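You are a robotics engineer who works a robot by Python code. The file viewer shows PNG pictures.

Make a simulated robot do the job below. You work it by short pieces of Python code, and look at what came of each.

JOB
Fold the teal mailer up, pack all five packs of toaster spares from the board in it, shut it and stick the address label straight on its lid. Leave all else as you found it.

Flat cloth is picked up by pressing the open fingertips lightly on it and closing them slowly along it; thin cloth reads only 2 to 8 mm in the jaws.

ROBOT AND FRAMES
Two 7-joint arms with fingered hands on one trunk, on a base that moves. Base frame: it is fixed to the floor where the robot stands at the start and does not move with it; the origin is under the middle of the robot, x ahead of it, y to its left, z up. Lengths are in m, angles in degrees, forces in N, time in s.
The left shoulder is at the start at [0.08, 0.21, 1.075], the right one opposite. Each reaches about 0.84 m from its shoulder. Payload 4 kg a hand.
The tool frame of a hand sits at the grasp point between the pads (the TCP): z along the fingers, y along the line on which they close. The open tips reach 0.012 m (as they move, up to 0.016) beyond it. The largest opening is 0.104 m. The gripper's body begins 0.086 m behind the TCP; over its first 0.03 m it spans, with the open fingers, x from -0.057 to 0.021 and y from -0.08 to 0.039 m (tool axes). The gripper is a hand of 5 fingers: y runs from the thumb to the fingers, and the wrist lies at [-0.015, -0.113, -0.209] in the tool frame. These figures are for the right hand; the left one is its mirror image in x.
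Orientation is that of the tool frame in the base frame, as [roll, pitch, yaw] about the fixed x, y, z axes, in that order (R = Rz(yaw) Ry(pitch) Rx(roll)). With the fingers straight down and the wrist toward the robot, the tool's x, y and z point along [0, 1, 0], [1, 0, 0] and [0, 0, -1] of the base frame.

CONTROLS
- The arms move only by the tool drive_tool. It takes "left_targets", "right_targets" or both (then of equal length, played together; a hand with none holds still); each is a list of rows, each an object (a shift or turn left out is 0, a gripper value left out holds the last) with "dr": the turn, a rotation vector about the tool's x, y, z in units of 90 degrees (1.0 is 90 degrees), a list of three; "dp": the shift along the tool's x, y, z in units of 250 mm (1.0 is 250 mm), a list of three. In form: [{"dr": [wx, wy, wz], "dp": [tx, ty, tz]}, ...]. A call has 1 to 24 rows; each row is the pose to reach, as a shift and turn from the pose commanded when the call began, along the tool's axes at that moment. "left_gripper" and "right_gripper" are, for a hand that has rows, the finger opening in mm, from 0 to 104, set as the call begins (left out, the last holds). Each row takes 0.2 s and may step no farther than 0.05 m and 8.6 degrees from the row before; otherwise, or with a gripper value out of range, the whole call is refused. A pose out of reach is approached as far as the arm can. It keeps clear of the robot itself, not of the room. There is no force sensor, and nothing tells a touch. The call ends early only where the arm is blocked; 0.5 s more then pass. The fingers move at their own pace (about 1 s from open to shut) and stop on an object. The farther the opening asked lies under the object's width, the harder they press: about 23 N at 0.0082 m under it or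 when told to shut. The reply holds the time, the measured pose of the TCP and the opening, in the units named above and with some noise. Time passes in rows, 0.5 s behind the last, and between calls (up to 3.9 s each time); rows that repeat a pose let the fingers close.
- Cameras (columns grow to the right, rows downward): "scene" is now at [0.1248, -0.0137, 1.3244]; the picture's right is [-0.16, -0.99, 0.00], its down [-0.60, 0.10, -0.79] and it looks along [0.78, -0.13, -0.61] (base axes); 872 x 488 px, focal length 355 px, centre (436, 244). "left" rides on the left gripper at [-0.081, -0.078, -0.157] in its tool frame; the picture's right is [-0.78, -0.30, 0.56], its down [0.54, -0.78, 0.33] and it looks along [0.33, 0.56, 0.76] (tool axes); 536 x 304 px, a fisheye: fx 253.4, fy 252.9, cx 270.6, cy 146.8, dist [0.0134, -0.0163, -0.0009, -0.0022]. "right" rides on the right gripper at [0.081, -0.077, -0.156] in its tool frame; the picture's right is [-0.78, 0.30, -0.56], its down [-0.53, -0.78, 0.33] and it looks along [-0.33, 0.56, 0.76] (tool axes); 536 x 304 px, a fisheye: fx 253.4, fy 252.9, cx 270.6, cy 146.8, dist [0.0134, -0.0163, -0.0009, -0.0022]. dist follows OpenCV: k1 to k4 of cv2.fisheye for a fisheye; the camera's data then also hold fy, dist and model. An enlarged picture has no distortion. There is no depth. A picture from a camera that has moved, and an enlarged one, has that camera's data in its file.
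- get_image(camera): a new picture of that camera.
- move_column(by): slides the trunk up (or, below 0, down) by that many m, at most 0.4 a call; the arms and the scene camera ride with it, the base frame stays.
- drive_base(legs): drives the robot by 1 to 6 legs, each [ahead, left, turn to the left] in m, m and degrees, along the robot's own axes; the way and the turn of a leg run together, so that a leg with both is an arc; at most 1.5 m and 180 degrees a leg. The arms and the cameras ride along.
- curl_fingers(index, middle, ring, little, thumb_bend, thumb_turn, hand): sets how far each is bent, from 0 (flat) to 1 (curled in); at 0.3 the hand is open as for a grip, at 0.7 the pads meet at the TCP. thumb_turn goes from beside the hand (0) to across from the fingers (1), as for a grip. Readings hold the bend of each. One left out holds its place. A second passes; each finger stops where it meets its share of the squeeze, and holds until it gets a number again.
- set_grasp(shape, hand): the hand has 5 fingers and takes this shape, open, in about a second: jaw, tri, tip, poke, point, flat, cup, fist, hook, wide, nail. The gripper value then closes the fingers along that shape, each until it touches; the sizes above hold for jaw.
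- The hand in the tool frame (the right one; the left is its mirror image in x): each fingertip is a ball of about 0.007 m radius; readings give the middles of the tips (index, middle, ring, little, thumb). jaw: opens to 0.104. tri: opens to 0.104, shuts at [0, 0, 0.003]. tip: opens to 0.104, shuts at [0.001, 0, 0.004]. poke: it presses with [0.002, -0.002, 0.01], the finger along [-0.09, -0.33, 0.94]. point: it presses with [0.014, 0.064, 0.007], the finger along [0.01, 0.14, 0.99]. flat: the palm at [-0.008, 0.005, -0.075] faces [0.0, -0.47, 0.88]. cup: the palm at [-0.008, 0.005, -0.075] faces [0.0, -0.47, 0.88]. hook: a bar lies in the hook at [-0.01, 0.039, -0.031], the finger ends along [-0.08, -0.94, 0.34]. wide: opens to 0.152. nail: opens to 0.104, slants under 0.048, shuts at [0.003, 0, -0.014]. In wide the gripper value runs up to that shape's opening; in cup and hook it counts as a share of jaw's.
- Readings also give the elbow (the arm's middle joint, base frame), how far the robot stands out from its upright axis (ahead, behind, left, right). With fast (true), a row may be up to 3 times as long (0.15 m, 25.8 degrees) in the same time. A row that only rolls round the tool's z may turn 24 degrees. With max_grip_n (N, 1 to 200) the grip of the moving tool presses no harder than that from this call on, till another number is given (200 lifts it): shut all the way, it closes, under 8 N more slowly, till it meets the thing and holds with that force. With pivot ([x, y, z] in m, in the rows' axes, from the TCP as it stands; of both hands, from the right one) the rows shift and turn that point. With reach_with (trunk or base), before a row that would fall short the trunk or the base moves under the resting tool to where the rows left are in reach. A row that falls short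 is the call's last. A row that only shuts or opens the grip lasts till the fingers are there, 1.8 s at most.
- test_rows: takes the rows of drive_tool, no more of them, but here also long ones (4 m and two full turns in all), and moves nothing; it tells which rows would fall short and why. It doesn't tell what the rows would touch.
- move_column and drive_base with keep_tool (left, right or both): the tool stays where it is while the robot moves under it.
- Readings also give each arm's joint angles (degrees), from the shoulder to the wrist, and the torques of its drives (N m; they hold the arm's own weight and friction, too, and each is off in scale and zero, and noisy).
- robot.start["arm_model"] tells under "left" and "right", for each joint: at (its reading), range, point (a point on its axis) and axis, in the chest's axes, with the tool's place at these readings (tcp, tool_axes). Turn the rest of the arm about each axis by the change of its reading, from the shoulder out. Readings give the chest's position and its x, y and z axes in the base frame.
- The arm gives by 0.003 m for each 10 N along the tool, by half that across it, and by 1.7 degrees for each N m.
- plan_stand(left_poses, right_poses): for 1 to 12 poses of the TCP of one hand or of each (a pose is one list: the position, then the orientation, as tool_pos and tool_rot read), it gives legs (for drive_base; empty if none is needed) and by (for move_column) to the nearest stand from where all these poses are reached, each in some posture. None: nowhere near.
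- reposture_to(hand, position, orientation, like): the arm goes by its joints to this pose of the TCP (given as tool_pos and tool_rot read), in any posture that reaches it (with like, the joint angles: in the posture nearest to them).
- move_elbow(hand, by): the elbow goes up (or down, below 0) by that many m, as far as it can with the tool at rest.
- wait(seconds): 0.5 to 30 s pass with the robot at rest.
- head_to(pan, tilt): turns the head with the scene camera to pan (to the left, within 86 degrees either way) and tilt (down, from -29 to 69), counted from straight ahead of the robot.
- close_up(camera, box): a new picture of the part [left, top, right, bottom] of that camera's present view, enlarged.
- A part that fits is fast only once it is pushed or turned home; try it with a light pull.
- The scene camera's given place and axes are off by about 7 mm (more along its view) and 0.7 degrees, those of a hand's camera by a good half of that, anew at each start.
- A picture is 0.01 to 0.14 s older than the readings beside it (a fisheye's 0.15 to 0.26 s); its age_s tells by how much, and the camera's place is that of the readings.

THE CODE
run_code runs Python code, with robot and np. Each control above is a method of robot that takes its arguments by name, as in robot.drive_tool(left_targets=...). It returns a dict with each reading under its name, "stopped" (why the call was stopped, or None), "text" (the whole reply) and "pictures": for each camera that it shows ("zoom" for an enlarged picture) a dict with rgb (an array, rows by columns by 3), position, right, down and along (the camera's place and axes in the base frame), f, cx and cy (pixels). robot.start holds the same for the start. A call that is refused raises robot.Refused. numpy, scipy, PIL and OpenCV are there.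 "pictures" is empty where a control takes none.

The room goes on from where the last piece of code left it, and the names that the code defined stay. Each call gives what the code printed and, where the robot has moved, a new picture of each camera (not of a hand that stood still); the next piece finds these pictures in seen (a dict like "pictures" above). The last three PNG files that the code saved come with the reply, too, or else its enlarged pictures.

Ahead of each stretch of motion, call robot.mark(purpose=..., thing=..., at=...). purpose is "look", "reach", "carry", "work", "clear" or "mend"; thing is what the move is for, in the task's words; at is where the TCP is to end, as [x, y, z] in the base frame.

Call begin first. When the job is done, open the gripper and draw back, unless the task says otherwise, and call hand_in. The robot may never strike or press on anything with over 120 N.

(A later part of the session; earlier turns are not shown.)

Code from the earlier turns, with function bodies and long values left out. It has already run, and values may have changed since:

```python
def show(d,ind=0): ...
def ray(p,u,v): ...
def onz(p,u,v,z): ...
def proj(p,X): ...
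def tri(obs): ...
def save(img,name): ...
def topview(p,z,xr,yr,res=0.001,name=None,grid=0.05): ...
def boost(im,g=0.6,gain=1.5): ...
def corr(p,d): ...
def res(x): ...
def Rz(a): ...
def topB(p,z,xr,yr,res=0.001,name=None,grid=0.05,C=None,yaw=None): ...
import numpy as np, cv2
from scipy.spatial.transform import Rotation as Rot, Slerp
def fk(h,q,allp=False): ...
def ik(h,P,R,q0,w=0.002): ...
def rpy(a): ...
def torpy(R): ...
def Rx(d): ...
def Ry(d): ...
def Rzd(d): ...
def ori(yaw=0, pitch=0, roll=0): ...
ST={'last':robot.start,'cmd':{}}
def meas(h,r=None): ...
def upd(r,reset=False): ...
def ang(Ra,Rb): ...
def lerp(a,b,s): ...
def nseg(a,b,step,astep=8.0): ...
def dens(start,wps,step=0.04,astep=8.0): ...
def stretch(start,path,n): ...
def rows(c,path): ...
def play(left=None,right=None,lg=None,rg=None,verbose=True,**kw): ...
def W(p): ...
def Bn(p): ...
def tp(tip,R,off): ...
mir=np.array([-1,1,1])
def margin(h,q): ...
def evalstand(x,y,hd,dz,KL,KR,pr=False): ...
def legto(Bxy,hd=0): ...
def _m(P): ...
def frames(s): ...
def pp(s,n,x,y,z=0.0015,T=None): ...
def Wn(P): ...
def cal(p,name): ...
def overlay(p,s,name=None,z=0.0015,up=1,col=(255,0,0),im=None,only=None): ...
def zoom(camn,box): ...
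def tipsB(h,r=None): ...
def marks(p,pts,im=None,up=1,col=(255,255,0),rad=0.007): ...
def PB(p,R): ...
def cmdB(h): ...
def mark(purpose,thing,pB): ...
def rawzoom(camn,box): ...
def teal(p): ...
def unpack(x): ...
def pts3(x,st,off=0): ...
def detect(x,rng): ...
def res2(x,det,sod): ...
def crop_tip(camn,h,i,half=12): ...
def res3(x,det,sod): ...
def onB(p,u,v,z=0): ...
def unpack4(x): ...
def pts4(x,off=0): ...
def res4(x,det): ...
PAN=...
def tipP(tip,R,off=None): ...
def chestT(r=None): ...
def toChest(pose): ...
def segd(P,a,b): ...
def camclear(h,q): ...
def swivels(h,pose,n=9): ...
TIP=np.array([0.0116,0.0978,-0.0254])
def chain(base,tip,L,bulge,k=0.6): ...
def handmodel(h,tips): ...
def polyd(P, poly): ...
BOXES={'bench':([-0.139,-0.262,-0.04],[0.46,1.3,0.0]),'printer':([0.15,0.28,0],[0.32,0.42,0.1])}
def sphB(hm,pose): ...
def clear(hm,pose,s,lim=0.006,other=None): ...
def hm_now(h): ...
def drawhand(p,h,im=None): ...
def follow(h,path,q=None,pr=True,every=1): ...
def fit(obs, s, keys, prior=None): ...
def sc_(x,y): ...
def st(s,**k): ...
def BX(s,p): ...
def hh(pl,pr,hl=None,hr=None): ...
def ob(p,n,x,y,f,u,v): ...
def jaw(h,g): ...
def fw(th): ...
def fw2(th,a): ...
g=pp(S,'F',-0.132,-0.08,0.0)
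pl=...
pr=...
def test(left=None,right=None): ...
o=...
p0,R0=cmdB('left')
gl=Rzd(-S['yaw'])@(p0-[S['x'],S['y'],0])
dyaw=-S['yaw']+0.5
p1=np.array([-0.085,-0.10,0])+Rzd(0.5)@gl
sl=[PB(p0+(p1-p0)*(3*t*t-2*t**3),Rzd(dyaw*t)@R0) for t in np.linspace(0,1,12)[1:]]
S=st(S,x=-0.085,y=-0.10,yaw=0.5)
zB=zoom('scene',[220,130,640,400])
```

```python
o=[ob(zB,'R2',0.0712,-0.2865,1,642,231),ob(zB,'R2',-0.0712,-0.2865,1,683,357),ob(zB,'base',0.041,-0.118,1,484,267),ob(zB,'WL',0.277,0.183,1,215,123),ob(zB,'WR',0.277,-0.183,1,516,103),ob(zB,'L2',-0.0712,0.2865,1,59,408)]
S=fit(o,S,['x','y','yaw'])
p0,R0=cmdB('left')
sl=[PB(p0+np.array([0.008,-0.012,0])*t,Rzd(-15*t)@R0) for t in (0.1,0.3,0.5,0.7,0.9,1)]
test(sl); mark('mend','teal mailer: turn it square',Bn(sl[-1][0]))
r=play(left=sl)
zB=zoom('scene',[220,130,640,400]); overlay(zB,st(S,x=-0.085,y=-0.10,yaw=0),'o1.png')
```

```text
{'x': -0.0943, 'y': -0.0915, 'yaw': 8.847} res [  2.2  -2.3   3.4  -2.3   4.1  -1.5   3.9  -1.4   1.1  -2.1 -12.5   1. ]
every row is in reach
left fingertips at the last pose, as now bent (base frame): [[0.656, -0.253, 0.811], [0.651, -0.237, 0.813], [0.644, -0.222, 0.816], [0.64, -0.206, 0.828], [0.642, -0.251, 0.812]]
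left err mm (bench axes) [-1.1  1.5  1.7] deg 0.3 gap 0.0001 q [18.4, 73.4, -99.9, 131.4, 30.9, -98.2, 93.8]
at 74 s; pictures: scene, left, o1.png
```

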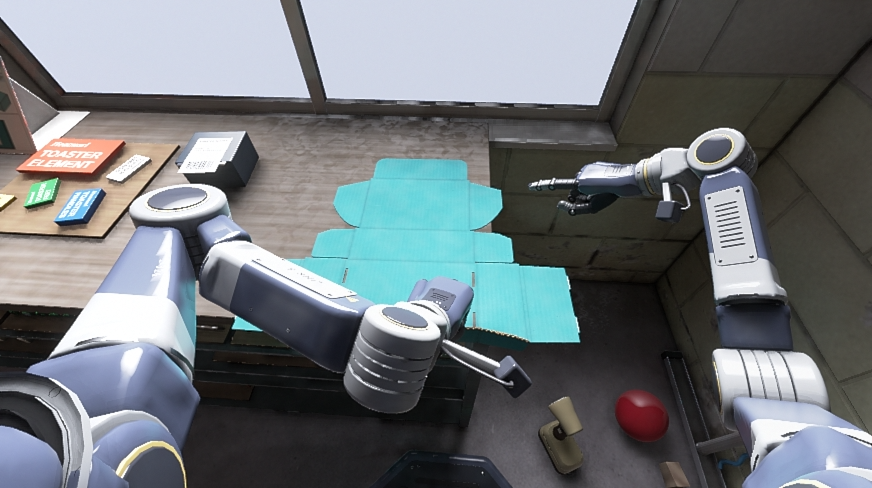

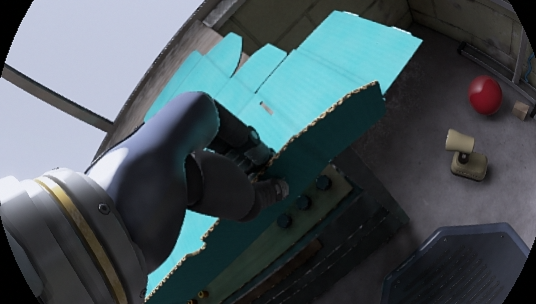

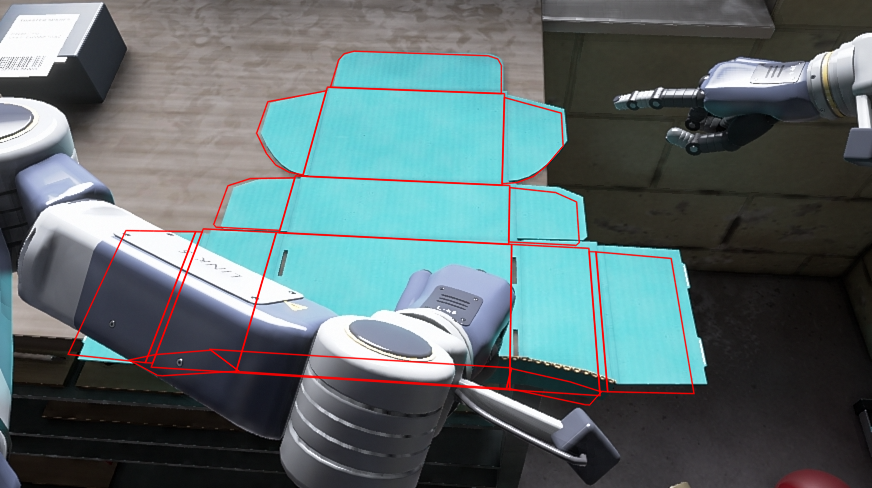

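```python
o=[ob(zB,'R2',0.0712,-0.2865,1,680,250),ob(zB,'R2',-0.0712,-0.2865,1,707,383),ob(zB,'base',0.041,0.118,1,284,263),ob(zB,'WL',0.277,0.183,1,270,102),ob(zB,'WR',0.277,-0.183,1,565,109),ob(zB,'L2',-0.0712,0.2865,1,79,359)]
S=fit(o,S,['x','y','yaw'])
FLAT=np.array([[0.0121,0.0971,-0.0247],[-0.0109,0.1065,-0.0205],[-0.0337,0.0979,-0.0237],[-0.0546,0.0759,-0.036],[0.0406,0.0568,-0.0468]])
hmF=handmodel('left',FLAT*mir); TF=FLAT[1]*mir
STK=np.array([TIP,[-0.0099,-0.007,-0.0564],[-0.0251,-0.0094,-0.0629],[-0.0369,-0.0098,-0.0672],[0.0173,0.0322,-0.0277]]); hmR=handmodel('right',STK)
Send=st(S,B=147,lid=10)
for yw in (-80,-88,-96):
  for pt in (8,15):
    for X,Y in ((-0.012,0.06),(-0.012,0.03)):
        P=tipP(BX(S,[X,Y,0.008]),ori(yw,pt),TF); print(yw,pt,X,Y,clear(hmF,P,Send,0.004))
def dists(hm,pose,s,skip=()):
    P=sphB(hm,pose); out=[]; keep=np.array([n not in skip for n in hm[2]])
    for n,(R,t) in frames(s).items():
        Q=(P-t)@R; out.append((np.hypot(polyd(Q[:,:2],PAN[n][3]),Q[:,2])-0.0015-hm[1])[keep].min())
    lo,hi=BOXES['bench']; out.append((np.linalg.norm(np.maximum(0,np.maximum(np.array(lo)-P,P-np.array(hi))),axis=1)-hm[1])[keep].min())
    return np.array(out)
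FD=np.array([0.05,0.85,0.525]); FD/=np.linalg.norm(FD)
def oriS(yaw,pitch,rho,h='right'):
    m=np.array([1 if h=='right' else -1,1,1]); return ori(yaw,pitch)@Rot.from_rotvec(FD*m*m[0]*np.radians(rho)).as_matrix()
for th in (30,60,90,110,130,147):
    s_=st(S,B=th,lid=th*0.07); T=pp(s_,'lid',0.176,-0.095,-0.009); best=[]
    for yw in (60,70,80,90,100):
        for pt in (-25,-10,5,20):
            for rho in (-40,-20,0,20):
                d_=dists(hmR,tipP(T,oriS(yw,pt,rho)),s_,('index3',)).min()
                if d_>0.001: best.append((yw,pt,rho,round(d_*1000)))
    print(th,np.round(T,3),best[:30])
```

```text
{'x': -0.0823, 'y': -0.1117, 'yaw': 1.4422} res [-0.9  0.3  0.1  0.2 -0.2 -0.2  0.7  0.4 -0.4 -0.4  0.7  0.2]
-80 8 -0.012 0.06 base:middle3:-2 F:thumb3:1 FL:thumb3:1 B:little2:-4 BL:little1:-9 lid:ring1:0 WL:palm:-14 bench:middle3:1
-80 8 -0.012 0.03 base:middle3:-2 F:thumb2:1 B:little1:-10 BL:little1:-6 lid:little1:-9 WL:palm:-15 bench:middle3:1
-80 15 -0.012 0.06 base:middle3:-2 F:thumb3:-0 FL:thumb3:-0 B:little2:1 BL:little1:-3 WL:palm:2 bench:middle3:1
-80 15 -0.012 0.03 base:middle3:-2 F:thumb2:-1 FL:thumb2:3 B:little1:-3 BL:little1:-3 lid:little1:0 WL:palm:-11 bench:middle3:1
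-88 8 -0.012 0.06 base:middle3:-2 B:little2:-9 BL:little2:-9 lid:ring1:-3 WL:palm:-11 bench:middle3:1
-88 8 -0.012 0.03 base:middle3:-2 B:little2:-9 BL:little1:-2 lid:ring1:-10 WL:palm:-15 bench:middle3:1
-88 15 -0.012 0.06 base:middle3:-2 B:little2:-4 BL:palm:-13 lid:ring1:3 WL:ring1:1 bench:middle3:1
-88 15 -0.012 0.03 base:middle3:-2 B:little1:-10 BL:palm:-13 lid:ring1:-1 WL:palm:-12 bench:middle3:1
-96 8 -0.012 0.06 base:middle3:-2 B:little2:-9 BL:ring1:-10 lid:ring1:-5 WL:palm:-10 bench:middle3:1
-96 8 -0.012 0.03 base:middle3:-2 B:ring1:-10 BL:palm:-7 lid:palm:-9 WL:palm:-14 bench:middle3:1
-96 15 -0.012 0.06 base:middle3:-2 B:little2:-10 BL:palm:-13 lid:ring1:2 WL:palm:1 bench:middle3:1
-96 15 -0.012 0.03 base:middle3:-2 B:palm:-10 BL:palm:-13 lid:ring1:-2 WL:palm:-10 bench:middle3:1
30 [ 0.087 -0.202  0.044] []
60 [ 0.054 -0.203  0.083] []
90 [ 0.005 -0.204  0.101] [(90, -25, -20, 1), (90, 20, 20, 1), (100, -25, -40, 1), (100, -25, -20, 2), (100, -25, 0, 4), (100, -10, -40, 1), (100, -10, -20, 3), (100, -10, 0, 4), (100, 5, -40, 2), (100, 5, -20, 3), (100, 5, 0, 4), (100, 20, -40, 1), (100, 20, -20, 3)]
110 [-0.03  -0.205  0.097] [(70, -25, -40, 4), (80, -25, -40, 5), (80, -25, -20, 6), (80, -10, -40, 3), (80, 5, 20, 5), (90, -25, -40, 6), (90, -25, -20, 8), (90, -25, 0, 7), (90, -10, -40, 5), (90, -10, -20, 6), (90, 5, -40, 3), (90, 5, -20, 5), (90, 20, -40, 1), (90, 20, 0, 3), (100, -25, -40, 7), (100, -25, -20, 9), (100, -25, 0, 10), (100, -25, 20, 7), (100, -10, -40, 7), (100, -10, -20, 8), (100, -10, 0, 9), (100, 5, -40, 6), (100, 5, -20, 7), (100, 5, 0, 5), (100, 20, -40, 4), (100, 20, -20, 3), (100, 20, 20, 2)]
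130 [-0.062 -0.206  0.081] [(60, -25, -40, 9), (60, -25, -20, 3), (60, 5, -20, 2), (70, -25, -40, 10), (70, -25, -20, 10), (70, -25, 0, 4), (70, -10, -40, 6), (70, 5, 0, 3), (80, -25, -40, 11), (80, -25, -20, 12), (80, -25, 0, 10), (80, -25, 20, 6), (80, -10, -40, 8), (80, -10, -20, 4), (80, 5, -40, 5), (90, -25, -40, 12), (90, -25, -20, 13), (90, -25, 0, 14), (90, -25, 20, 12), (90, -10, -40, 10), (90, -10, -20, 11), (90, -10, 0, 5), (90, 5, -40, 7), (90, 5, -20, 4), (100, -25, -40, 13), (100, -25, -20, 14), (100, -25, 0, 15), (100, -25, 20, 15), (100, -10, -40, 11), (100, -10, -20, 12)]
147 [-0.083 -0.207  0.06 ] [(60, -25, -40, 14), (60, -25, -20, 15), (60, -25, 0, 13), (60, -25, 20, 13), (60, -10, -40, 6), (70, -25, -40, 14), (70, -25, -20, 15), (70, -25, 0, 16), (70, -25, 20, 16), (70, -10, -40, 10), (70, -10, -20, 3), (70, 20, -40, 2), (70, 20, -20, 3), (70, 20, 0, 3), (80, -25, -40, 15), (80, -25, -20, 16), (80, -25, 0, 16), (80, -25, 20, 17), (80, -10, -40, 12), (80, -10, -20, 8), (80, -10, 0, 5), (80, -10, 20, 4), (80, 5, -40, 4), (80, 20, -40, 4), (90, -25, -40, 15), (90, -25, -20, 16), (90, -25, 0, 17), (90, -25, 20, 17), (90, -10, -40, 13), (90, -10, -20, 13)]
at 74 s; pictures: none, as the robot has not moved
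```

```python
Rh=ori(-81+S['yaw'],16); hp=BX(S,[-0.012,0.068,0]); 
p0,R0=cmdB('left')
pl=dens(ST['cmd']['left'],[PB(p0+[0.003,0,0.045],R0),PB([-0.12,-0.06,0.125],ori(-45,8)),tipP(hp+[0,0,0.085],Rh,TF)],0.04,8)
pl2=dens(pl[-1],[tipP(hp+[0,0,0.016],Rh,TF),(*tipP(hp+[0,0,-0.008],Rh,TF),0.008)],0.025)
for p in pl:
    c=clear(jaw('left',45),p,S,0.008)
    if c: print('L',np.round(Bn(p[0]),3),c)
for p in pl2: print('L2',np.round(Bn(p[0]),3),clear(hmF,p,S,0.008))
follow('left',pl+pl2,every=5)
w0=pp(S,'WR',0.237,-0.171,-0.0015); print('wing',w0,pp(S,'WR',0.237,-0.181,0))
Rw=oriS(68,17,0)
pr=dens(ST['cmd']['right'],[tipP(w0+[-0.012,-0.035,-0.012],Rw),(*tipP(w0+[0,0,-0.013],Rw),0.02)],0.03)
KEY=np.array([[12,0.232,-0.165,68,17,0],[20,0.215,-0.14,72,17,0],[30,0.19,-0.11,78,17,0],[45,0.18,-0.098,85,15,0],[65,0.177,-0.095,92,10,-5],[90,0.177,-0.093,97,0,-10],[110,0.177,-0.09,92,-10,-18],[130,0.177,-0.088,85,-18,-18],[150,0.177,-0.088,80,-23,-15],[165,0.177,-0.088,80,-23,-15]])
def bw(th):
    k=[np.interp(th,KEY[:,0],KEY[:,i]) for i in range(1,6)]
    return tipP(pp(st(S,B=th,lid=0),'lid',k[0],k[1],-0.009),oriS(k[2]+S['yaw'],k[3],k[4]))
lift=[tipP(w0+[0,0,z],Rw) for z in (-0.005,0.006,0.016)]
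ths=[12,16,20,25,30,37,45,54,63,72,81,90,99,108,117,126,134,141,147]
for t in ths: print(t,np.round(Bn(bw(t)[0]+bw(t)[1]@TIP),3),clear(hmR,bw(t),st(S,B=t),0.003,other=(hmF,pl2[-1])))
follow('right',pr+lift+[bw(t) for t in ths],every=3)
test(pl+pl2,pr); test(right=pr+lift+[bw(t) for t in ths])
```

```text
L2 [-0.124  0.049  0.013] 
L2 [-0.124  0.049 -0.01 ] F:thumb3:5 FL:thumb3:5
L2 [-0.124  0.049 -0.033] base:middle3:6 F:thumb3:1 FL:thumb3:1
L2 [-0.124  0.049 -0.041] base:middle3:-2 F:thumb3:-1 FL:thumb3:-1 L:thumb2:6 bench:middle3:1
L2 [-0.124  0.049 -0.049] base:index3:-9 F:thumb3:-2 FL:thumb3:-2 L:thumb2:-2 bench:middle3:-8
L2 [-0.124  0.049 -0.057] base:middle2:-9 F:thumb3:-4 FL:thumb3:-3 L:thumb2:-10 L1:thumb1:1 L2:thumb1:4 bench:index3:-8
0 [  17.   88. -100.  132.   42.  -91.  101.] e0 cam0.116 elbow [-0.13  0.12  0.31]
5 [ 78.  82. -86. 133.  77. -54.  13.] e0 cam0.116 elbow [-0.36  0.31  0.27]
10 [ 91.  57. -87. 100. 109. -82. -73.] e0 cam0.081 elbow [-0.43  0.26  0.15]
15 [  90.   62. -106.   91.  116.  -67.  -89.] e0 cam0.097 elbow [-0.43  0.28  0.18]
16 [  90.   62. -107.   90.  116.  -66.  -90.] e0 cam0.098 elbow [-0.43  0.28  0.18]
wing [ 0.159  -0.2766  0.    ] [ 0.1592 -0.2866  0.0015]
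12 [ 0.152 -0.271  0.025] WR:index2:-9
16 [ 0.142 -0.259  0.033] WR:index2:-9
20 [ 0.131 -0.246  0.04 ] WR:index2:-9
25 [ 0.115 -0.232  0.046] WR:index2:-9
30 [ 0.1   -0.217  0.05 ] lid:index3:-2 WR:index2:-9
37 [ 0.089 -0.212  0.059] lid:index3:-4 WR:index2:-9
45 [ 0.077 -0.206  0.068] lid:index2:-6 WR:index2:-9
54 [ 0.064 -0.205  0.078] lid:index2:-6 WR:index2:-10
63 [ 0.051 -0.204  0.086] lid:index2:-4 WR:index1:-11
72 [ 0.037 -0.203  0.093] lid:index2:-3 WR:palm:-6
81 [ 0.022 -0.203  0.098] lid:index2:-1 WR:index2:-1
90 [ 0.007 -0.202  0.101] lid:index3:0 WR:index2:3
99 [-0.009 -0.201  0.101] lid:index3:-0
108 [-0.025 -0.201  0.099] lid:index3:-0
117 [-0.039 -0.2    0.094] lid:index3:-0
126 [-0.054 -0.199  0.087] lid:index3:0
134 [-0.065 -0.199  0.079] lid:index3:-0
141 [-0.074 -0.199  0.071] lid:index3:-0
147 [-0.081 -0.2    0.063] lid:index3:0
0 [ 37.  52. -42.  60.  76. -80. -65.] e0 cam0.088 elbow [-0.24 -0.56  0.12]
3 [ 30.  53. -43.  38.  88. -73. -86.] e0 cam0.090 elbow [-0.22 -0.54  0.12]
6 [ 27.  54. -44.  38.  88. -70. -83.] e0 cam0.094 elbow [-0.21 -0.53  0.13]
9 [ 29.  55. -47.  43.  89. -72. -79.] e0 cam0.092 elbow [-0.21 -0.54  0.13]
12 [ 29.  55. -52.  51.  92. -74. -75.] e0 cam0.090 elbow [-0.21 -0.54  0.13]
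15 [ 28.  60. -58.  53.  98. -79. -76.] e0 cam0.084 elbow [-0.2  -0.55  0.16]
18 [ 31.  69. -68.  61. 102. -80. -77.] e0 cam0.082 elbow [-0.19 -0.57  0.2 ]
21 [ 36.  78. -77.  78. 101. -77. -69.] e0 cam0.089 elbow [-0.19 -0.6   0.25]
24 [ 38.  85. -84.  96.  92. -74. -47.] e0 cam0.103 elbow [-0.19 -0.61  0.29]
27 [ 37.  87. -88. 104.  87. -76. -30.] e0 cam0.111 elbow [-0.19 -0.61  0.3 ]
every row is in reach
left fingertips at the last pose, as now bent (base frame): [[0.567, -0.029, 0.701], [0.577, -0.015, 0.702], [0.586, 0.0, 0.706], [0.599, 0.01, 0.716], [0.562, -0.015, 0.699]]
right fingertips at the last pose, as now bent (base frame): [[0.97, -0.17, 0.745], [1.004, -0.275, 0.747], [1.02, -0.277, 0.752], [1.032, -0.278, 0.755], [0.971, -0.232, 0.729]]
every row is in reach
right fingertips at the last pose, as now bent (base frame): [[0.724, -0.217, 0.823], [0.778, -0.281, 0.895], [0.789, -0.273, 0.904], [0.798, -0.266, 0.91], [0.747, -0.271, 0.849]]
at 74 s; pictures: scene
```

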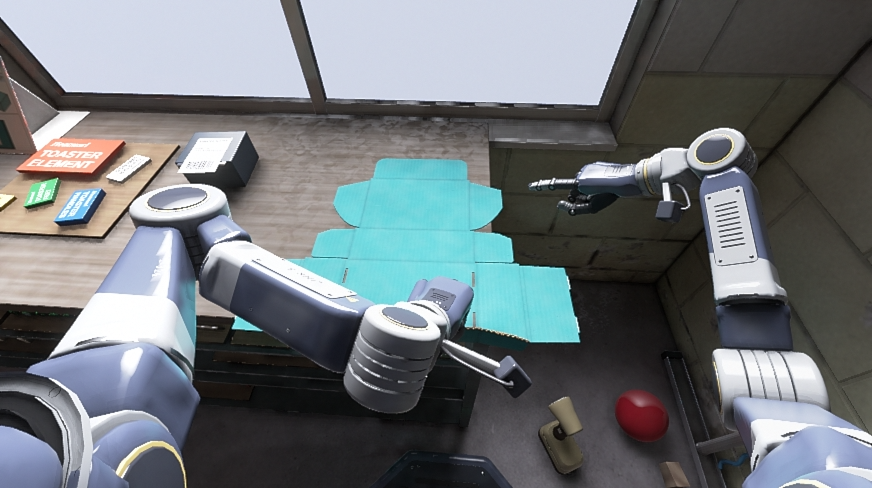

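```python
Rh=ori(-81+S['yaw'],13.5); hp=BX(S,[-0.008,0.068,0])
r=play(left=[ST['cmd']['left']],lg=40)
pl=dens(ST['cmd']['left'],[PB(p0+[0.003,0,0.045],R0),PB([-0.12,-0.06,0.125],ori(-45,8)),tipP(hp+[0,0,0.085],Rh,TF)],0.04,8)
pl2=dens(pl[-1],[tipP(hp+[0,0,0.018],Rh,TF),(*tipP(hp+[0,0,-0.006],Rh,TF),0.008)],0.025)
mark('reach','teal mailer base panel and lid wing',Bn(pl2[-1][0]))
r=play(left=pl,right=pr[:-2])
r=upd(robot.set_grasp(shape='flat',hand='left'))
r=play(left=pl2,right=pr[-2:]); print(tipsB('left'),r['left_joint torques'],tipsB('right')[0])
zB=zoom('scene',[220,130,640,400]); overlay(zB,S,'o1.png')
```

```text
left err mm (bench axes) [-1.2 -0.3  0.4] deg 0.1 gap 0.0393 q [18.5, 73.2, -100.1, 131.3, 30.7, -97.8, 93.6]
left err mm (bench axes) [-1.5 -0.3 -0.4] deg 0.2 gap 0.0397 q [90.2, 66.3, -92.0, 101.4, 114.2, -74.9, -73.6]
right err mm (bench axes) [-0.9  1.4  0.1] deg 0.2 gap 0.0495 q [28.9, 50.6, -34.7, 39.4, 80.4, -75.8, -85.9]
left err mm (bench axes) [-1.8 -2.3  7.1] deg 2.9 gap 0.0 q [92.0, 56.1, -100.0, 92.3, 109.1, -72.2, -86.1]
right err mm (bench axes) [-2.5 -1.3 -0.6] deg 0.3 gap 0.0495 q [24.3, 51.0, -34.1, 37.9, 80.2, -72.4, -84.3]
[[-0.118  -0.0375  0.009 ]
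 [-0.0942 -0.0449  0.008 ]
 [-0.0752 -0.0307  0.0084]
 [-0.0575 -0.0031  0.0134]
 [-0.1558  0.0019  0.0158]] [0.76, 7.03, 0.48, 2.13, -2.36, -0.21, 0.12] [ 0.1557 -0.2794 -0.0157]
at 83 s; pictures: scene, right, left, o1.png
```

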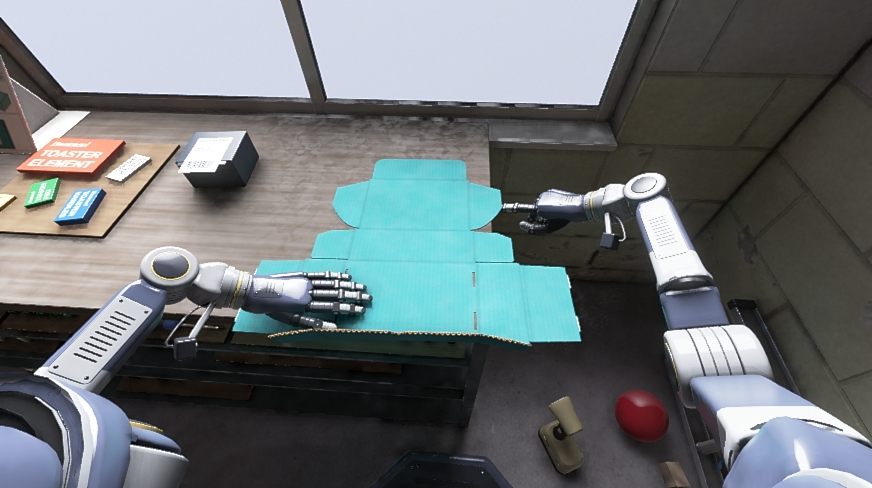

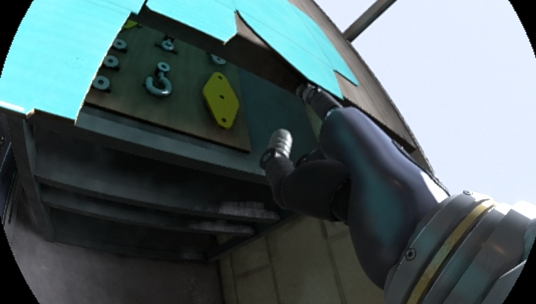

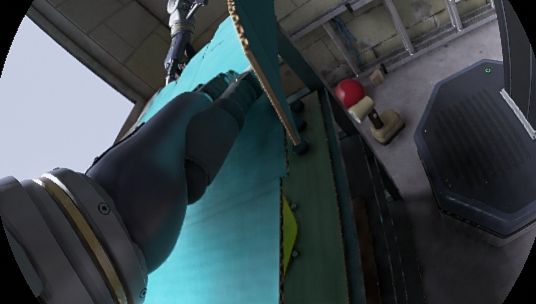

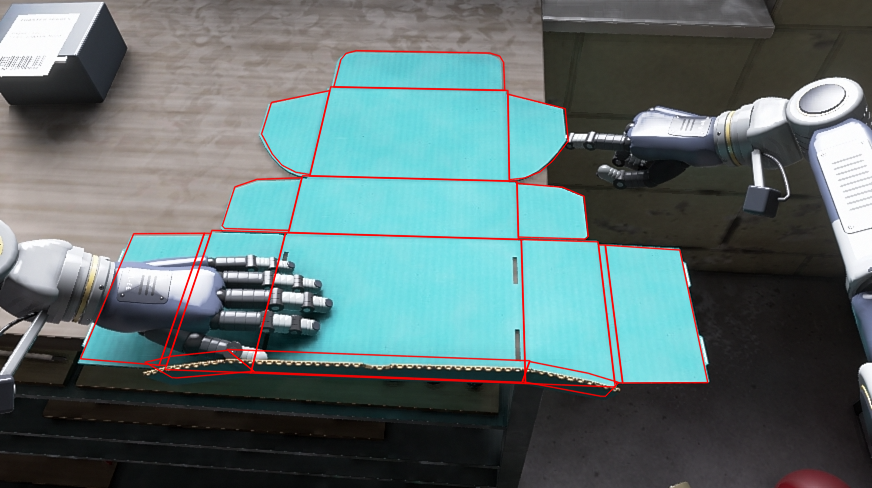

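```python
lift=[tipP(p,Rw) for p in ([0.159,-0.273,-0.005],[0.159,-0.273,0.005],[0.159,-0.271,0.012],[0.156,-0.262,0.019],[0.148,-0.252,0.028])]
arc=lift+[bw(t) for t in (20,25,30,37,45,54)]
mark('work','teal mailer back wall',Bn(bw(147)[0]))
r=play(right=arc); print(tipsB('right')[0],Bn(arc[-1][0]+arc[-1][1]@TIP),r['right_fingertips'][0],tipsB('left')[:3])
zB=zoom('scene',[220,100,640,400]); overlay(zB,st(S,B=54),'o1.png')
```

```text
right err mm (bench axes) [ 2.6 -3.8  1.2] deg 1.4 gap 0.0485 q [22.7, 55.4, -38.9, 55.6, 81.1, -89.2, -76.1]
[ 0.0717 -0.2108  0.0762] [ 0.0644 -0.2046  0.0779] [0.0092, 0.0948, -0.0219] [[-0.1152 -0.0347  0.0093]
 [-0.0914 -0.0407  0.0081]
 [-0.0708 -0.0262  0.0093]]
at 86 s; pictures: scene, right, left, o1.png
```

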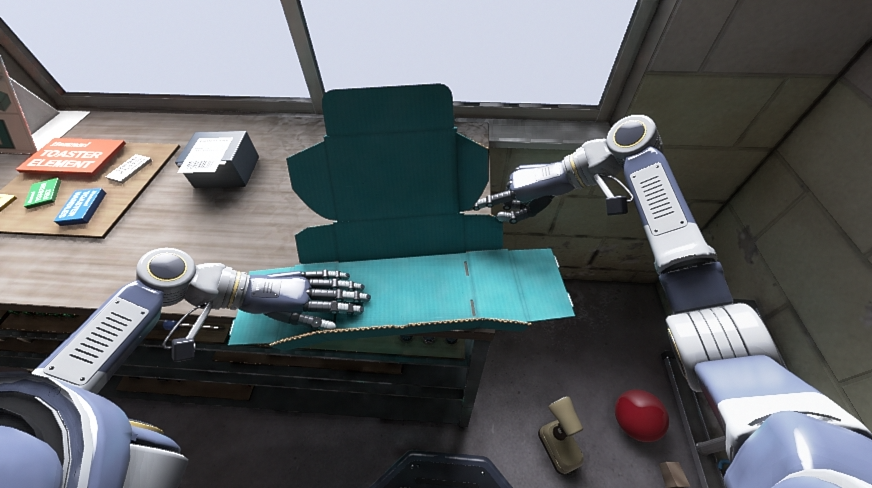

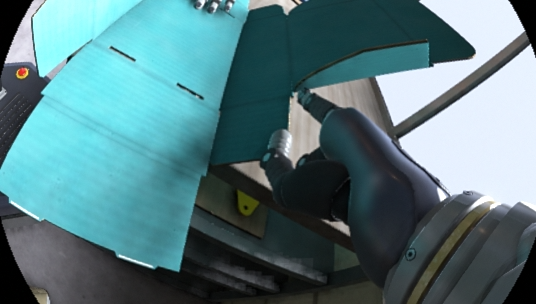

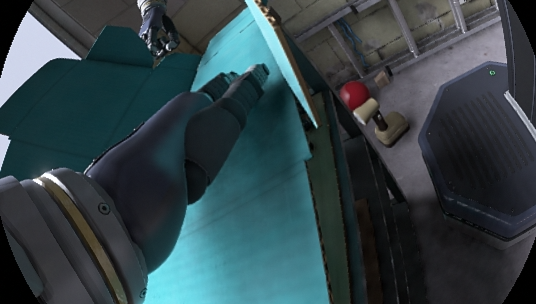

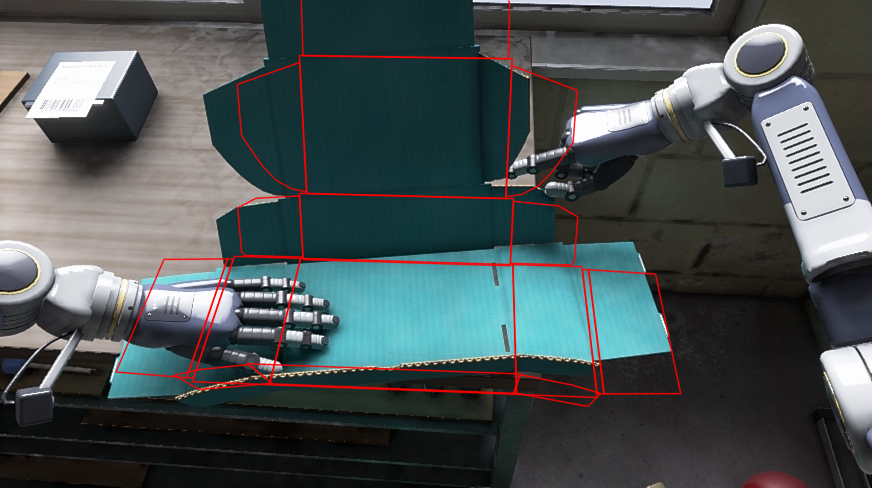

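```python
zC=zoom('right',[0,0,500,304]); zD=zoom('scene',[270,70,570,260])
save(zB['rgb'],'o1.png'); save(zC['rgb'],'o2.png'); save(boost(zD['rgb'],0.7,1.3),'o3.png')
```

```text
at 86 s; pictures: o1.png, o2.png, o3.png
```

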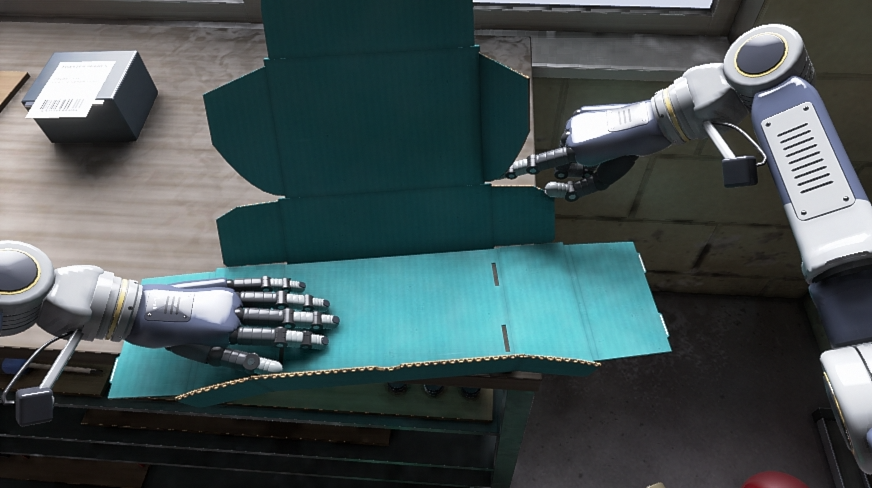

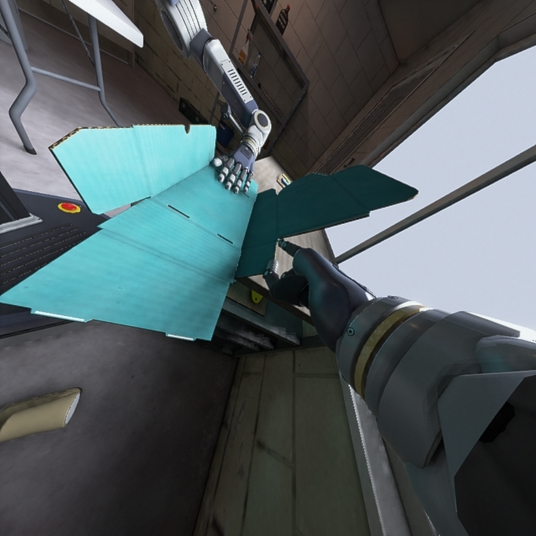

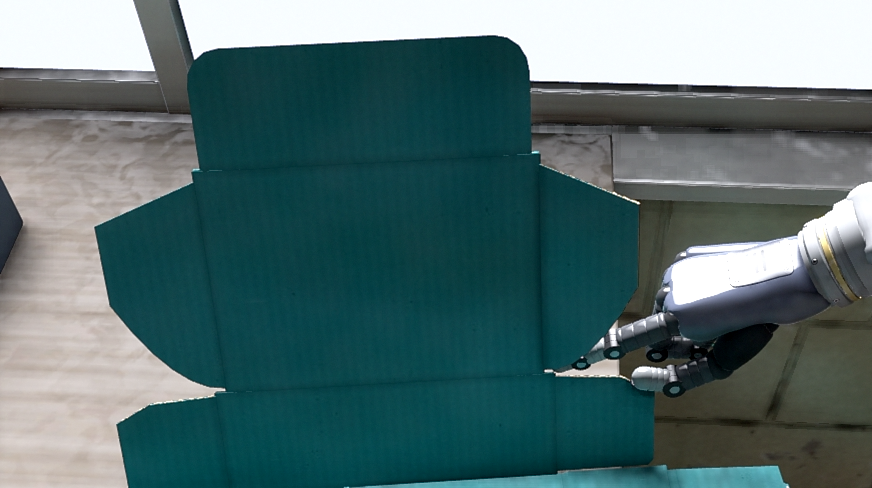

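```python
o=[ob(zB,'R2',0.0712,-0.2865,1,633,242),ob(zB,'R2',-0.0712,-0.2865,1,671,350),ob(zB,'base',0.041,-0.118,1,495,274),ob(zB,'base',-0.041,-0.118,1,505,338),ob(zB,'L2',-0.0712,0.2865,1,108,397),
 ob(zB,'L',0.0785,0.204,1,217,269),ob(zB,'R',0.0785,-0.204,1,562,242),
 ob(zD,'WL',0.277,0.183,1,95,227),ob(zD,'WL',0.222,0.183,1,110,305),ob(zD,'WR',0.277,-0.183,1,638,203),ob(zD,'lid',0.308,0.113,1,193,169),ob(zD,'lid',0.308,-0.113,1,540,152),ob(zD,'BL',0.139,0.1945,1,117,424),ob(zD,'B',0.158,-0.1215,1,555,374),ob(zD,'B',0.158,0.1215,1,215,392),
 ob(zC,'R2',0.0712,-0.2865,1,211,340),ob(zC,'base',0.041,-0.118,1,227,239),ob(zC,'base',-0.041,-0.118,1,179,212),ob(zC,'R',-0.0785,-0.204,1,98,226),ob(zC,'FR',-0.139,-0.1945,1,50,147),ob(zC,'F',-0.1555,-0.1215,1,133,124),ob(zC,'lid',0.308,-0.113,1,369,212)]
S1=fit(o,st(S,B=45,yaw=8,WR=30),['x','y','z','yaw','rx','ry','B','lid','WR','F','R'])
print(clear(hm_now('right'),meas('right'),S1,0.01)); R_,t_=frames(S1)['lid']; print(R_.T@(tipsB('right')[0]-t_))
```

```text
{'x': -0.0746, 'y': -0.1058, 'z': 0.0013, 'yaw': 8.3692, 'rx': 0.3997, 'ry': 1.5283, 'B': 61.0198, 'lid': -0.43, 'WR': 32.4388, 'F': 72.3877, 'R': 1.1569} res [ 1.9  1.4  2.8  1.3  1.8  1.2  1.9  0.5 -0.5 -3.1  1.  -1.8  2.6  1.9 -1.8 -1.7 -0.9  2.6 -0.  -0.  -0.1  1.9 -1.3  1.2 -1.9 -0.7 -0.2 -2.9 -0.8 -0.3  1.2
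  0.5 -1.3  0.5  0.7 -0.6  0.9 -1.1  0.   1.3 -0.6  0.3  0.4  2.1]
B:index3:6 BR:thumb3:1 lid:index3:5 WR:index3:3
[ 0.1698 -0.1247 -0.0058]
at 86 s; pictures: none, as the robot has not moved
```

```python
S=st(S,x=S1['x'],y=S1['y'],yaw=S1['yaw'],F=76)
KEY=np.array([[35,0.182,-0.085,82,14,-15],[50,0.182,-0.082,86,10,-20],[70,0.181,-0.08,91,3,-22],[90,0.180,-0.078,93,-5,-22],[110,0.179,-0.078,88,-13,-22],[130,0.178,-0.078,82,-19,-20],[150,0.177,-0.078,78,-23,-15],[170,0.177,-0.078,78,-23,-15]])
def bw(th,s=None):
    s=s or S; k=[np.interp(th,KEY[:,0],KEY[:,i]) for i in range(1,6)]
    return tipP(pp(st(s,B=th,lid=0),'lid',k[0],k[1],-0.009),oriS(k[2]+s['yaw'],k[3],k[4]))
back=[tipP(pp(st(S,B=48),'lid',0.176,-0.118,-0.009),oriS(86,14,-6)),tipP(pp(st(S,B=41),'lid',0.180,-0.105,-0.009),oriS(88,14,-11)),bw(38)]
ths=[45,54,63,72,81,90,99,108,117,126,134,141,147]
for p,t in zip(back+[bw(t) for t in ths],[48,41,38]+ths): print(t,np.round(Bn(p[0]+p[1]@TIP),3),clear(hmR,p,st(S,B=t,WR=12),0.012,other=(hm_now('left'),meas('left'))))
follow('right',back+[bw(t) for t in ths],every=2); test(right=back+[bw(t) for t in ths])
```

```text
48 [ 0.091 -0.201  0.069] BR:thumb3:2 lid:index3:2 WR:index1:-9
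41 [ 0.1   -0.186  0.062] BR:thumb3:7 lid:index3:-4 WR:index2:-9
38 [ 0.101 -0.165  0.059] lid:index2:-9 WR:palm:-12
45 [ 0.094 -0.165  0.069] lid:index2:-9 WR:palm:-14
54 [ 0.082 -0.165  0.08 ] lid:index2:-9 WR:palm:-13
63 [ 0.068 -0.166  0.09 ] lid:index2:-9 WR:palm:-11
72 [ 0.054 -0.168  0.097] lid:index2:-8 WR:index1:-8
81 [ 0.038 -0.169  0.102] lid:index2:-4 WR:index2:-4
90 [ 0.022 -0.17   0.104] lid:index2:-0 WR:index1:1
99 [ 0.007 -0.173  0.104] lid:index3:-0 WR:index1:5
108 [-0.009 -0.175  0.101] lid:index3:-0 WR:index1:10
117 [-0.024 -0.177  0.096] lid:index3:-0
126 [-0.038 -0.179  0.088] lid:index3:-0
134 [-0.049 -0.181  0.08 ] lid:index3:0
141 [-0.058 -0.182  0.071] lid:index3:-0
147 [-0.064 -0.183  0.063] lid:index3:-0
0 [ 22.  57. -43.  51.  85. -82. -81.] e0 cam0.078 elbow [-0.19 -0.51  0.14]
2 [ 15.  62. -47.  41.  90. -77. -96.] e0 cam0.085 elbow [-0.17 -0.49  0.16]
4 [ 17.  66. -53.  47.  92. -79. -95.] e0 cam0.083 elbow [-0.16 -0.51  0.18]
6 [ 20.  71. -62.  55.  95. -80. -91.] e0 cam0.080 elbow [-0.16 -0.52  0.21]
8 [ 24.  77. -71.  65.  97. -79. -84.] e0 cam0.081 elbow [-0.16 -0.55  0.24]
10 [ 29.  82. -78.  79.  95. -77. -69.] e0 cam0.090 elbow [-0.17 -0.57  0.27]
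12 [ 31.  86. -83.  89.  92. -76. -53.] e0 cam0.099 elbow [-0.17 -0.58  0.29]
14 [ 32.  87. -86.  95.  89. -76. -42.] e0 cam0.105 elbow [-0.17 -0.59  0.3 ]
15 [ 32.  87. -87.  96.  88. -76. -37.] e0 cam0.107 elbow [-0.17 -0.59  0.3 ]
every row is in reach
right fingertips at the last pose, as now bent (base frame): [[0.734, -0.199, 0.82], [0.79, -0.253, 0.896], [0.801, -0.244, 0.904], [0.809, -0.237, 0.91], [0.759, -0.246, 0.849]]
at 86 s; pictures: scene
```

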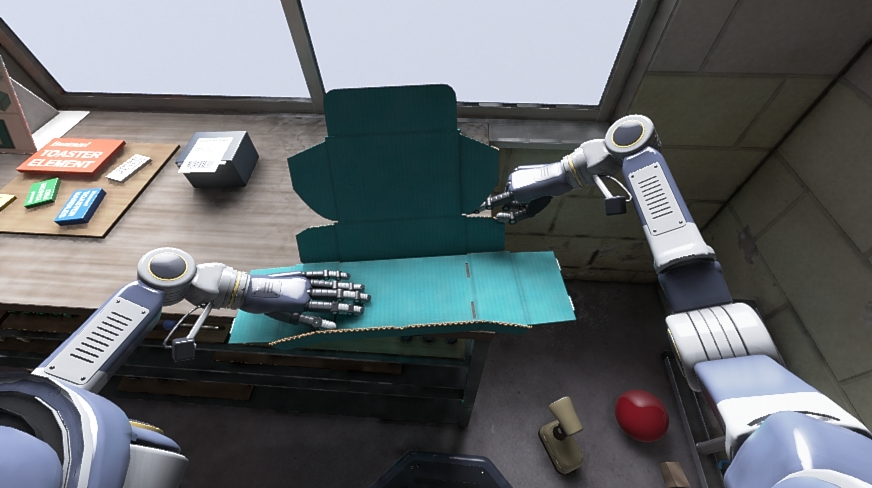

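```python
KEY=np.array([[55,0.179,-0.112,84,14,-6],[60,0.182,-0.10,88,12,-11],[66,0.182,-0.09,91,8,-16],[75,0.181,-0.083,93,3,-20],[90,0.180,-0.08,93,-5,-22],[110,0.179,-0.078,88,-13,-22],[130,0.178,-0.078,82,-19,-20],[150,0.177,-0.078,78,-23,-15],[170,0.177,-0.078,78,-23,-15]])
arc=[bw(t) for t in (55,57,60,63,66,72,79,86,93,100)]
p0,R0=cmdB('left')
r=play(left=[PB(p0+[0,0,-0.002],R0)]+[PB(p0+[0,0,-0.004],R0)]*(len(arc)-1),right=arc); print(tipsB('right')[0],Bn(arc[-1][0]+arc[-1][1]@TIP),r['right_fingertips'][0],tipsB('left')[:3])
zB=zoom('scene',[220,100,640,400]); overlay(zB,st(S,B=100),'o1.png'); zC=zoom('right',[0,0,500,304]); overlay(zC,st(S,B=100),'o2.png')
```

```text
left err mm (bench axes) [-0.1 -1.8 10.9] deg 4.2 gap 0.0001 q [92.1, 56.1, -100.5, 91.3, 110.8, -72.0, -87.9]
right err mm (bench axes) [-1.3 -0.8  0.9] deg 0.5 gap 0.0528 q [18.8, 64.3, -48.0, 73.7, 72.2, -95.2, -76.5]
[ 0.0042 -0.1729  0.1068] [ 0.005  -0.1739  0.1034] [0.0103, 0.0987, -0.0284] [[-0.1177 -0.0359  0.0087]
 [-0.093  -0.0429  0.0085]
 [-0.0731 -0.0293  0.0093]]
at 89 s; pictures: scene, right, left, o1.png, o2.png
```

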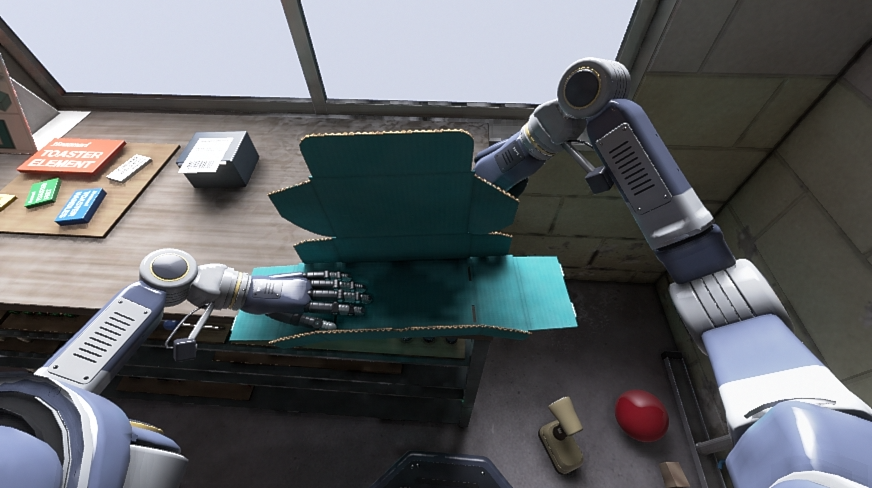

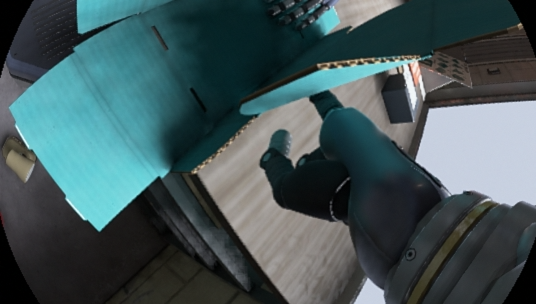

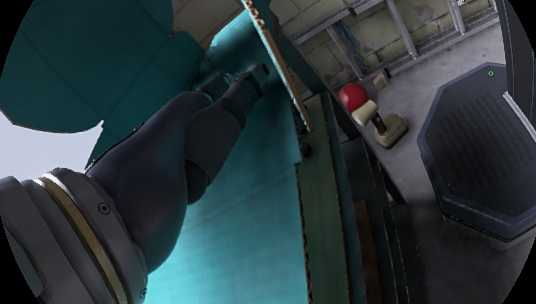

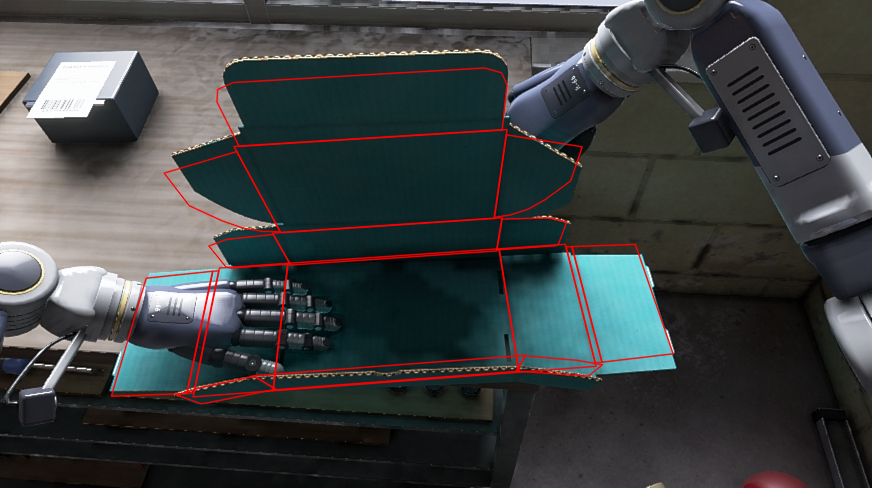

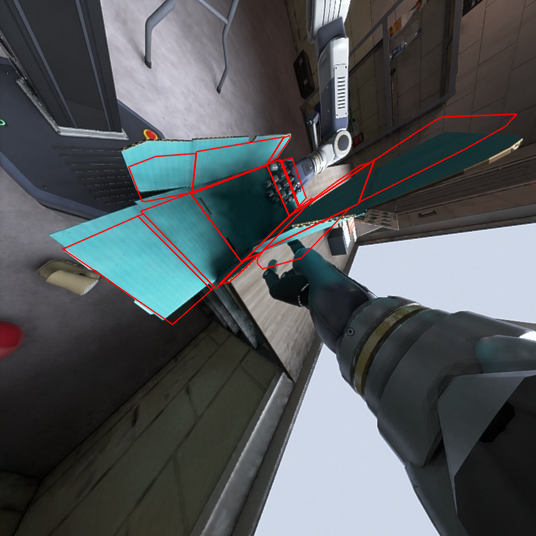

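```python
o=[ob(zB,'R2',0.0712,-0.2865,1,639,255),ob(zB,'R2',-0.0712,-0.2865,1,676,367),ob(zB,'L2',-0.0712,0.2865,1,111,394),ob(zB,'L2',0.0712,0.2865,1,149,272),
 ob(zB,'WL',0.277,0.183,1,173,157),ob(zB,'WR',0.277,-0.183,1,581,165),ob(zB,'BL',0.139,0.1945,1,214,241),ob(zB,'BR',0.139,-0.1945,1,570,222),
 ob(zC,'R2',-0.0712,-0.2865,1,50,236),ob(zC,'R2',0.0712,-0.2865,1,163,318),ob(zC,'FR',-0.139,-0.1945,1,123,153)]
S1=fit(o,st(S,B=95,WR=10),['x','y','yaw','B','lid','WR','F']); S=st(S,x=S1['x'],y=S1['y'],yaw=S1['yaw'])
arc=[bw(t) for t in (108,116,124,131,137,142)]
r=play(right=arc); print(tipsB('right')[0],Bn(arc[-1][0]+arc[-1][1]@TIP),r['right_fingertips'][0],tipsB('left')[:3],r['right_joint torques'])
zB=zoom('scene',[200,170,640,440]); overlay(zB,st(S,B=140),'o1.png',z=-0.0015); zC=zoom('right',[0,0,500,304]); overlay(zC,st(S,B=140),'o2.png',z=-0.0015)
```

```text
{'x': -0.0796, 'y': -0.1069, 'yaw': 6.5154, 'B': 93.1899, 'lid': 3.0953, 'WR': 23.9872, 'F': 77.207} res [ 1.4 -1.4 -0.9 -0.7 -0.8 -2.1  0.   2.6 -3.  -0.8  0.1  0.  -1.8 -2.3 -0.3  1.8 -1.6 -0.2 -0.5  2.  -1.4  1.4]
right err mm (bench axes) [-1.3 -2.3  1.2] deg 0.7 gap 0.0543 q [25.7, 60.9, -59.4, 98.8, 64.3, -102.6, -43.0]
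[-0.0667 -0.1809  0.0759] [-0.0662 -0.1839  0.07  ] [0.0104, 0.1008, -0.0312] [[-0.1181 -0.036   0.0082]
 [-0.0929 -0.0432  0.0091]
 [-0.0731 -0.0288  0.0094]] [-1.34, 9.96, 2.91, 2.42, 0.65, -0.34, -0.07]
at 91 s; pictures: scene, right, o1.png, o2.png
```

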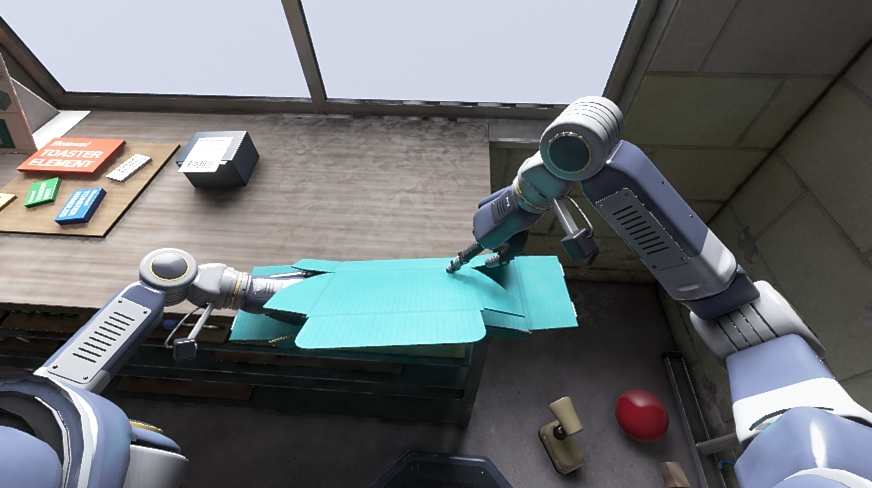

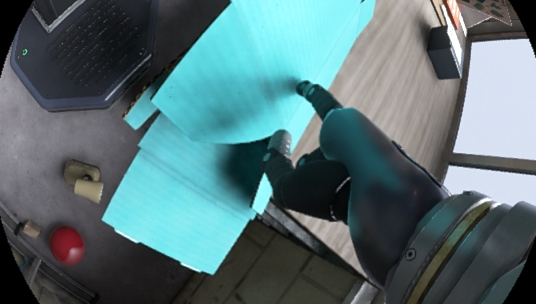

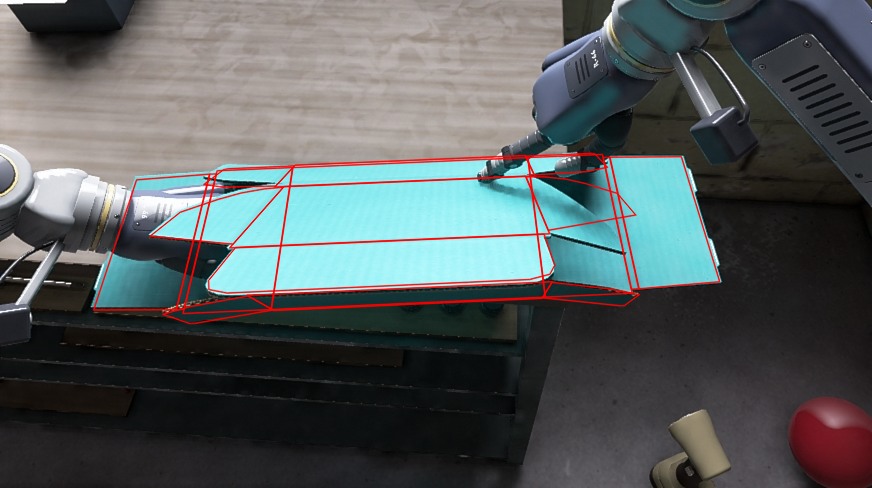

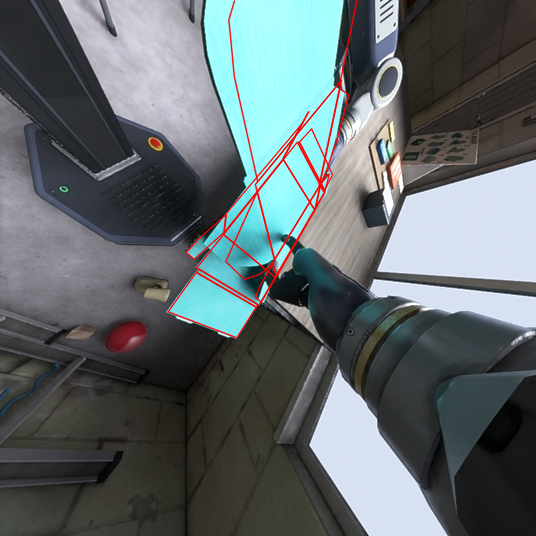

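```python
arc=[bw(t) for t in (146,150,153.5)]
r=play(right=arc); print(tipsB('right')[0],Bn(arc[-1][0]+arc[-1][1]@TIP),r['right_fingertips'][0],tipsB('left')[:3],r['right_joint torques'])
zB=zoom('scene',[230,220,600,400]); overlay(zB,st(S,B=147,lid=6),'o1.png',z=-0.0015); zC=zoom('right',[100,80,330,304]); overlay(zC,st(S,B=147,lid=6,WR=24),'o2.png',z=-0.0015); zD=zoom('left',[60,0,330,200]); overlay(zD,st(S,B=147,lid=6),'o3.png')
```

```text
right err mm (bench axes) [ 0.8 -1.   4.9] deg 2.2 gap 0.0532 q [28.6, 61.1, -64.3, 101.3, 65.4, -100.0, -37.1]
[-0.0696 -0.1825  0.0653] [-0.078  -0.1852  0.0539] [0.0056, 0.099, -0.0287] [[-0.1183 -0.0363  0.0082]
 [-0.0936 -0.0433  0.008 ]
 [-0.0744 -0.0291  0.0096]] [-2.4, 6.7, 0.36, 2.67, 1.38, -0.71, -0.23]
at 92 s; pictures: scene, right, left, o1.png, o2.png, o3.png
```

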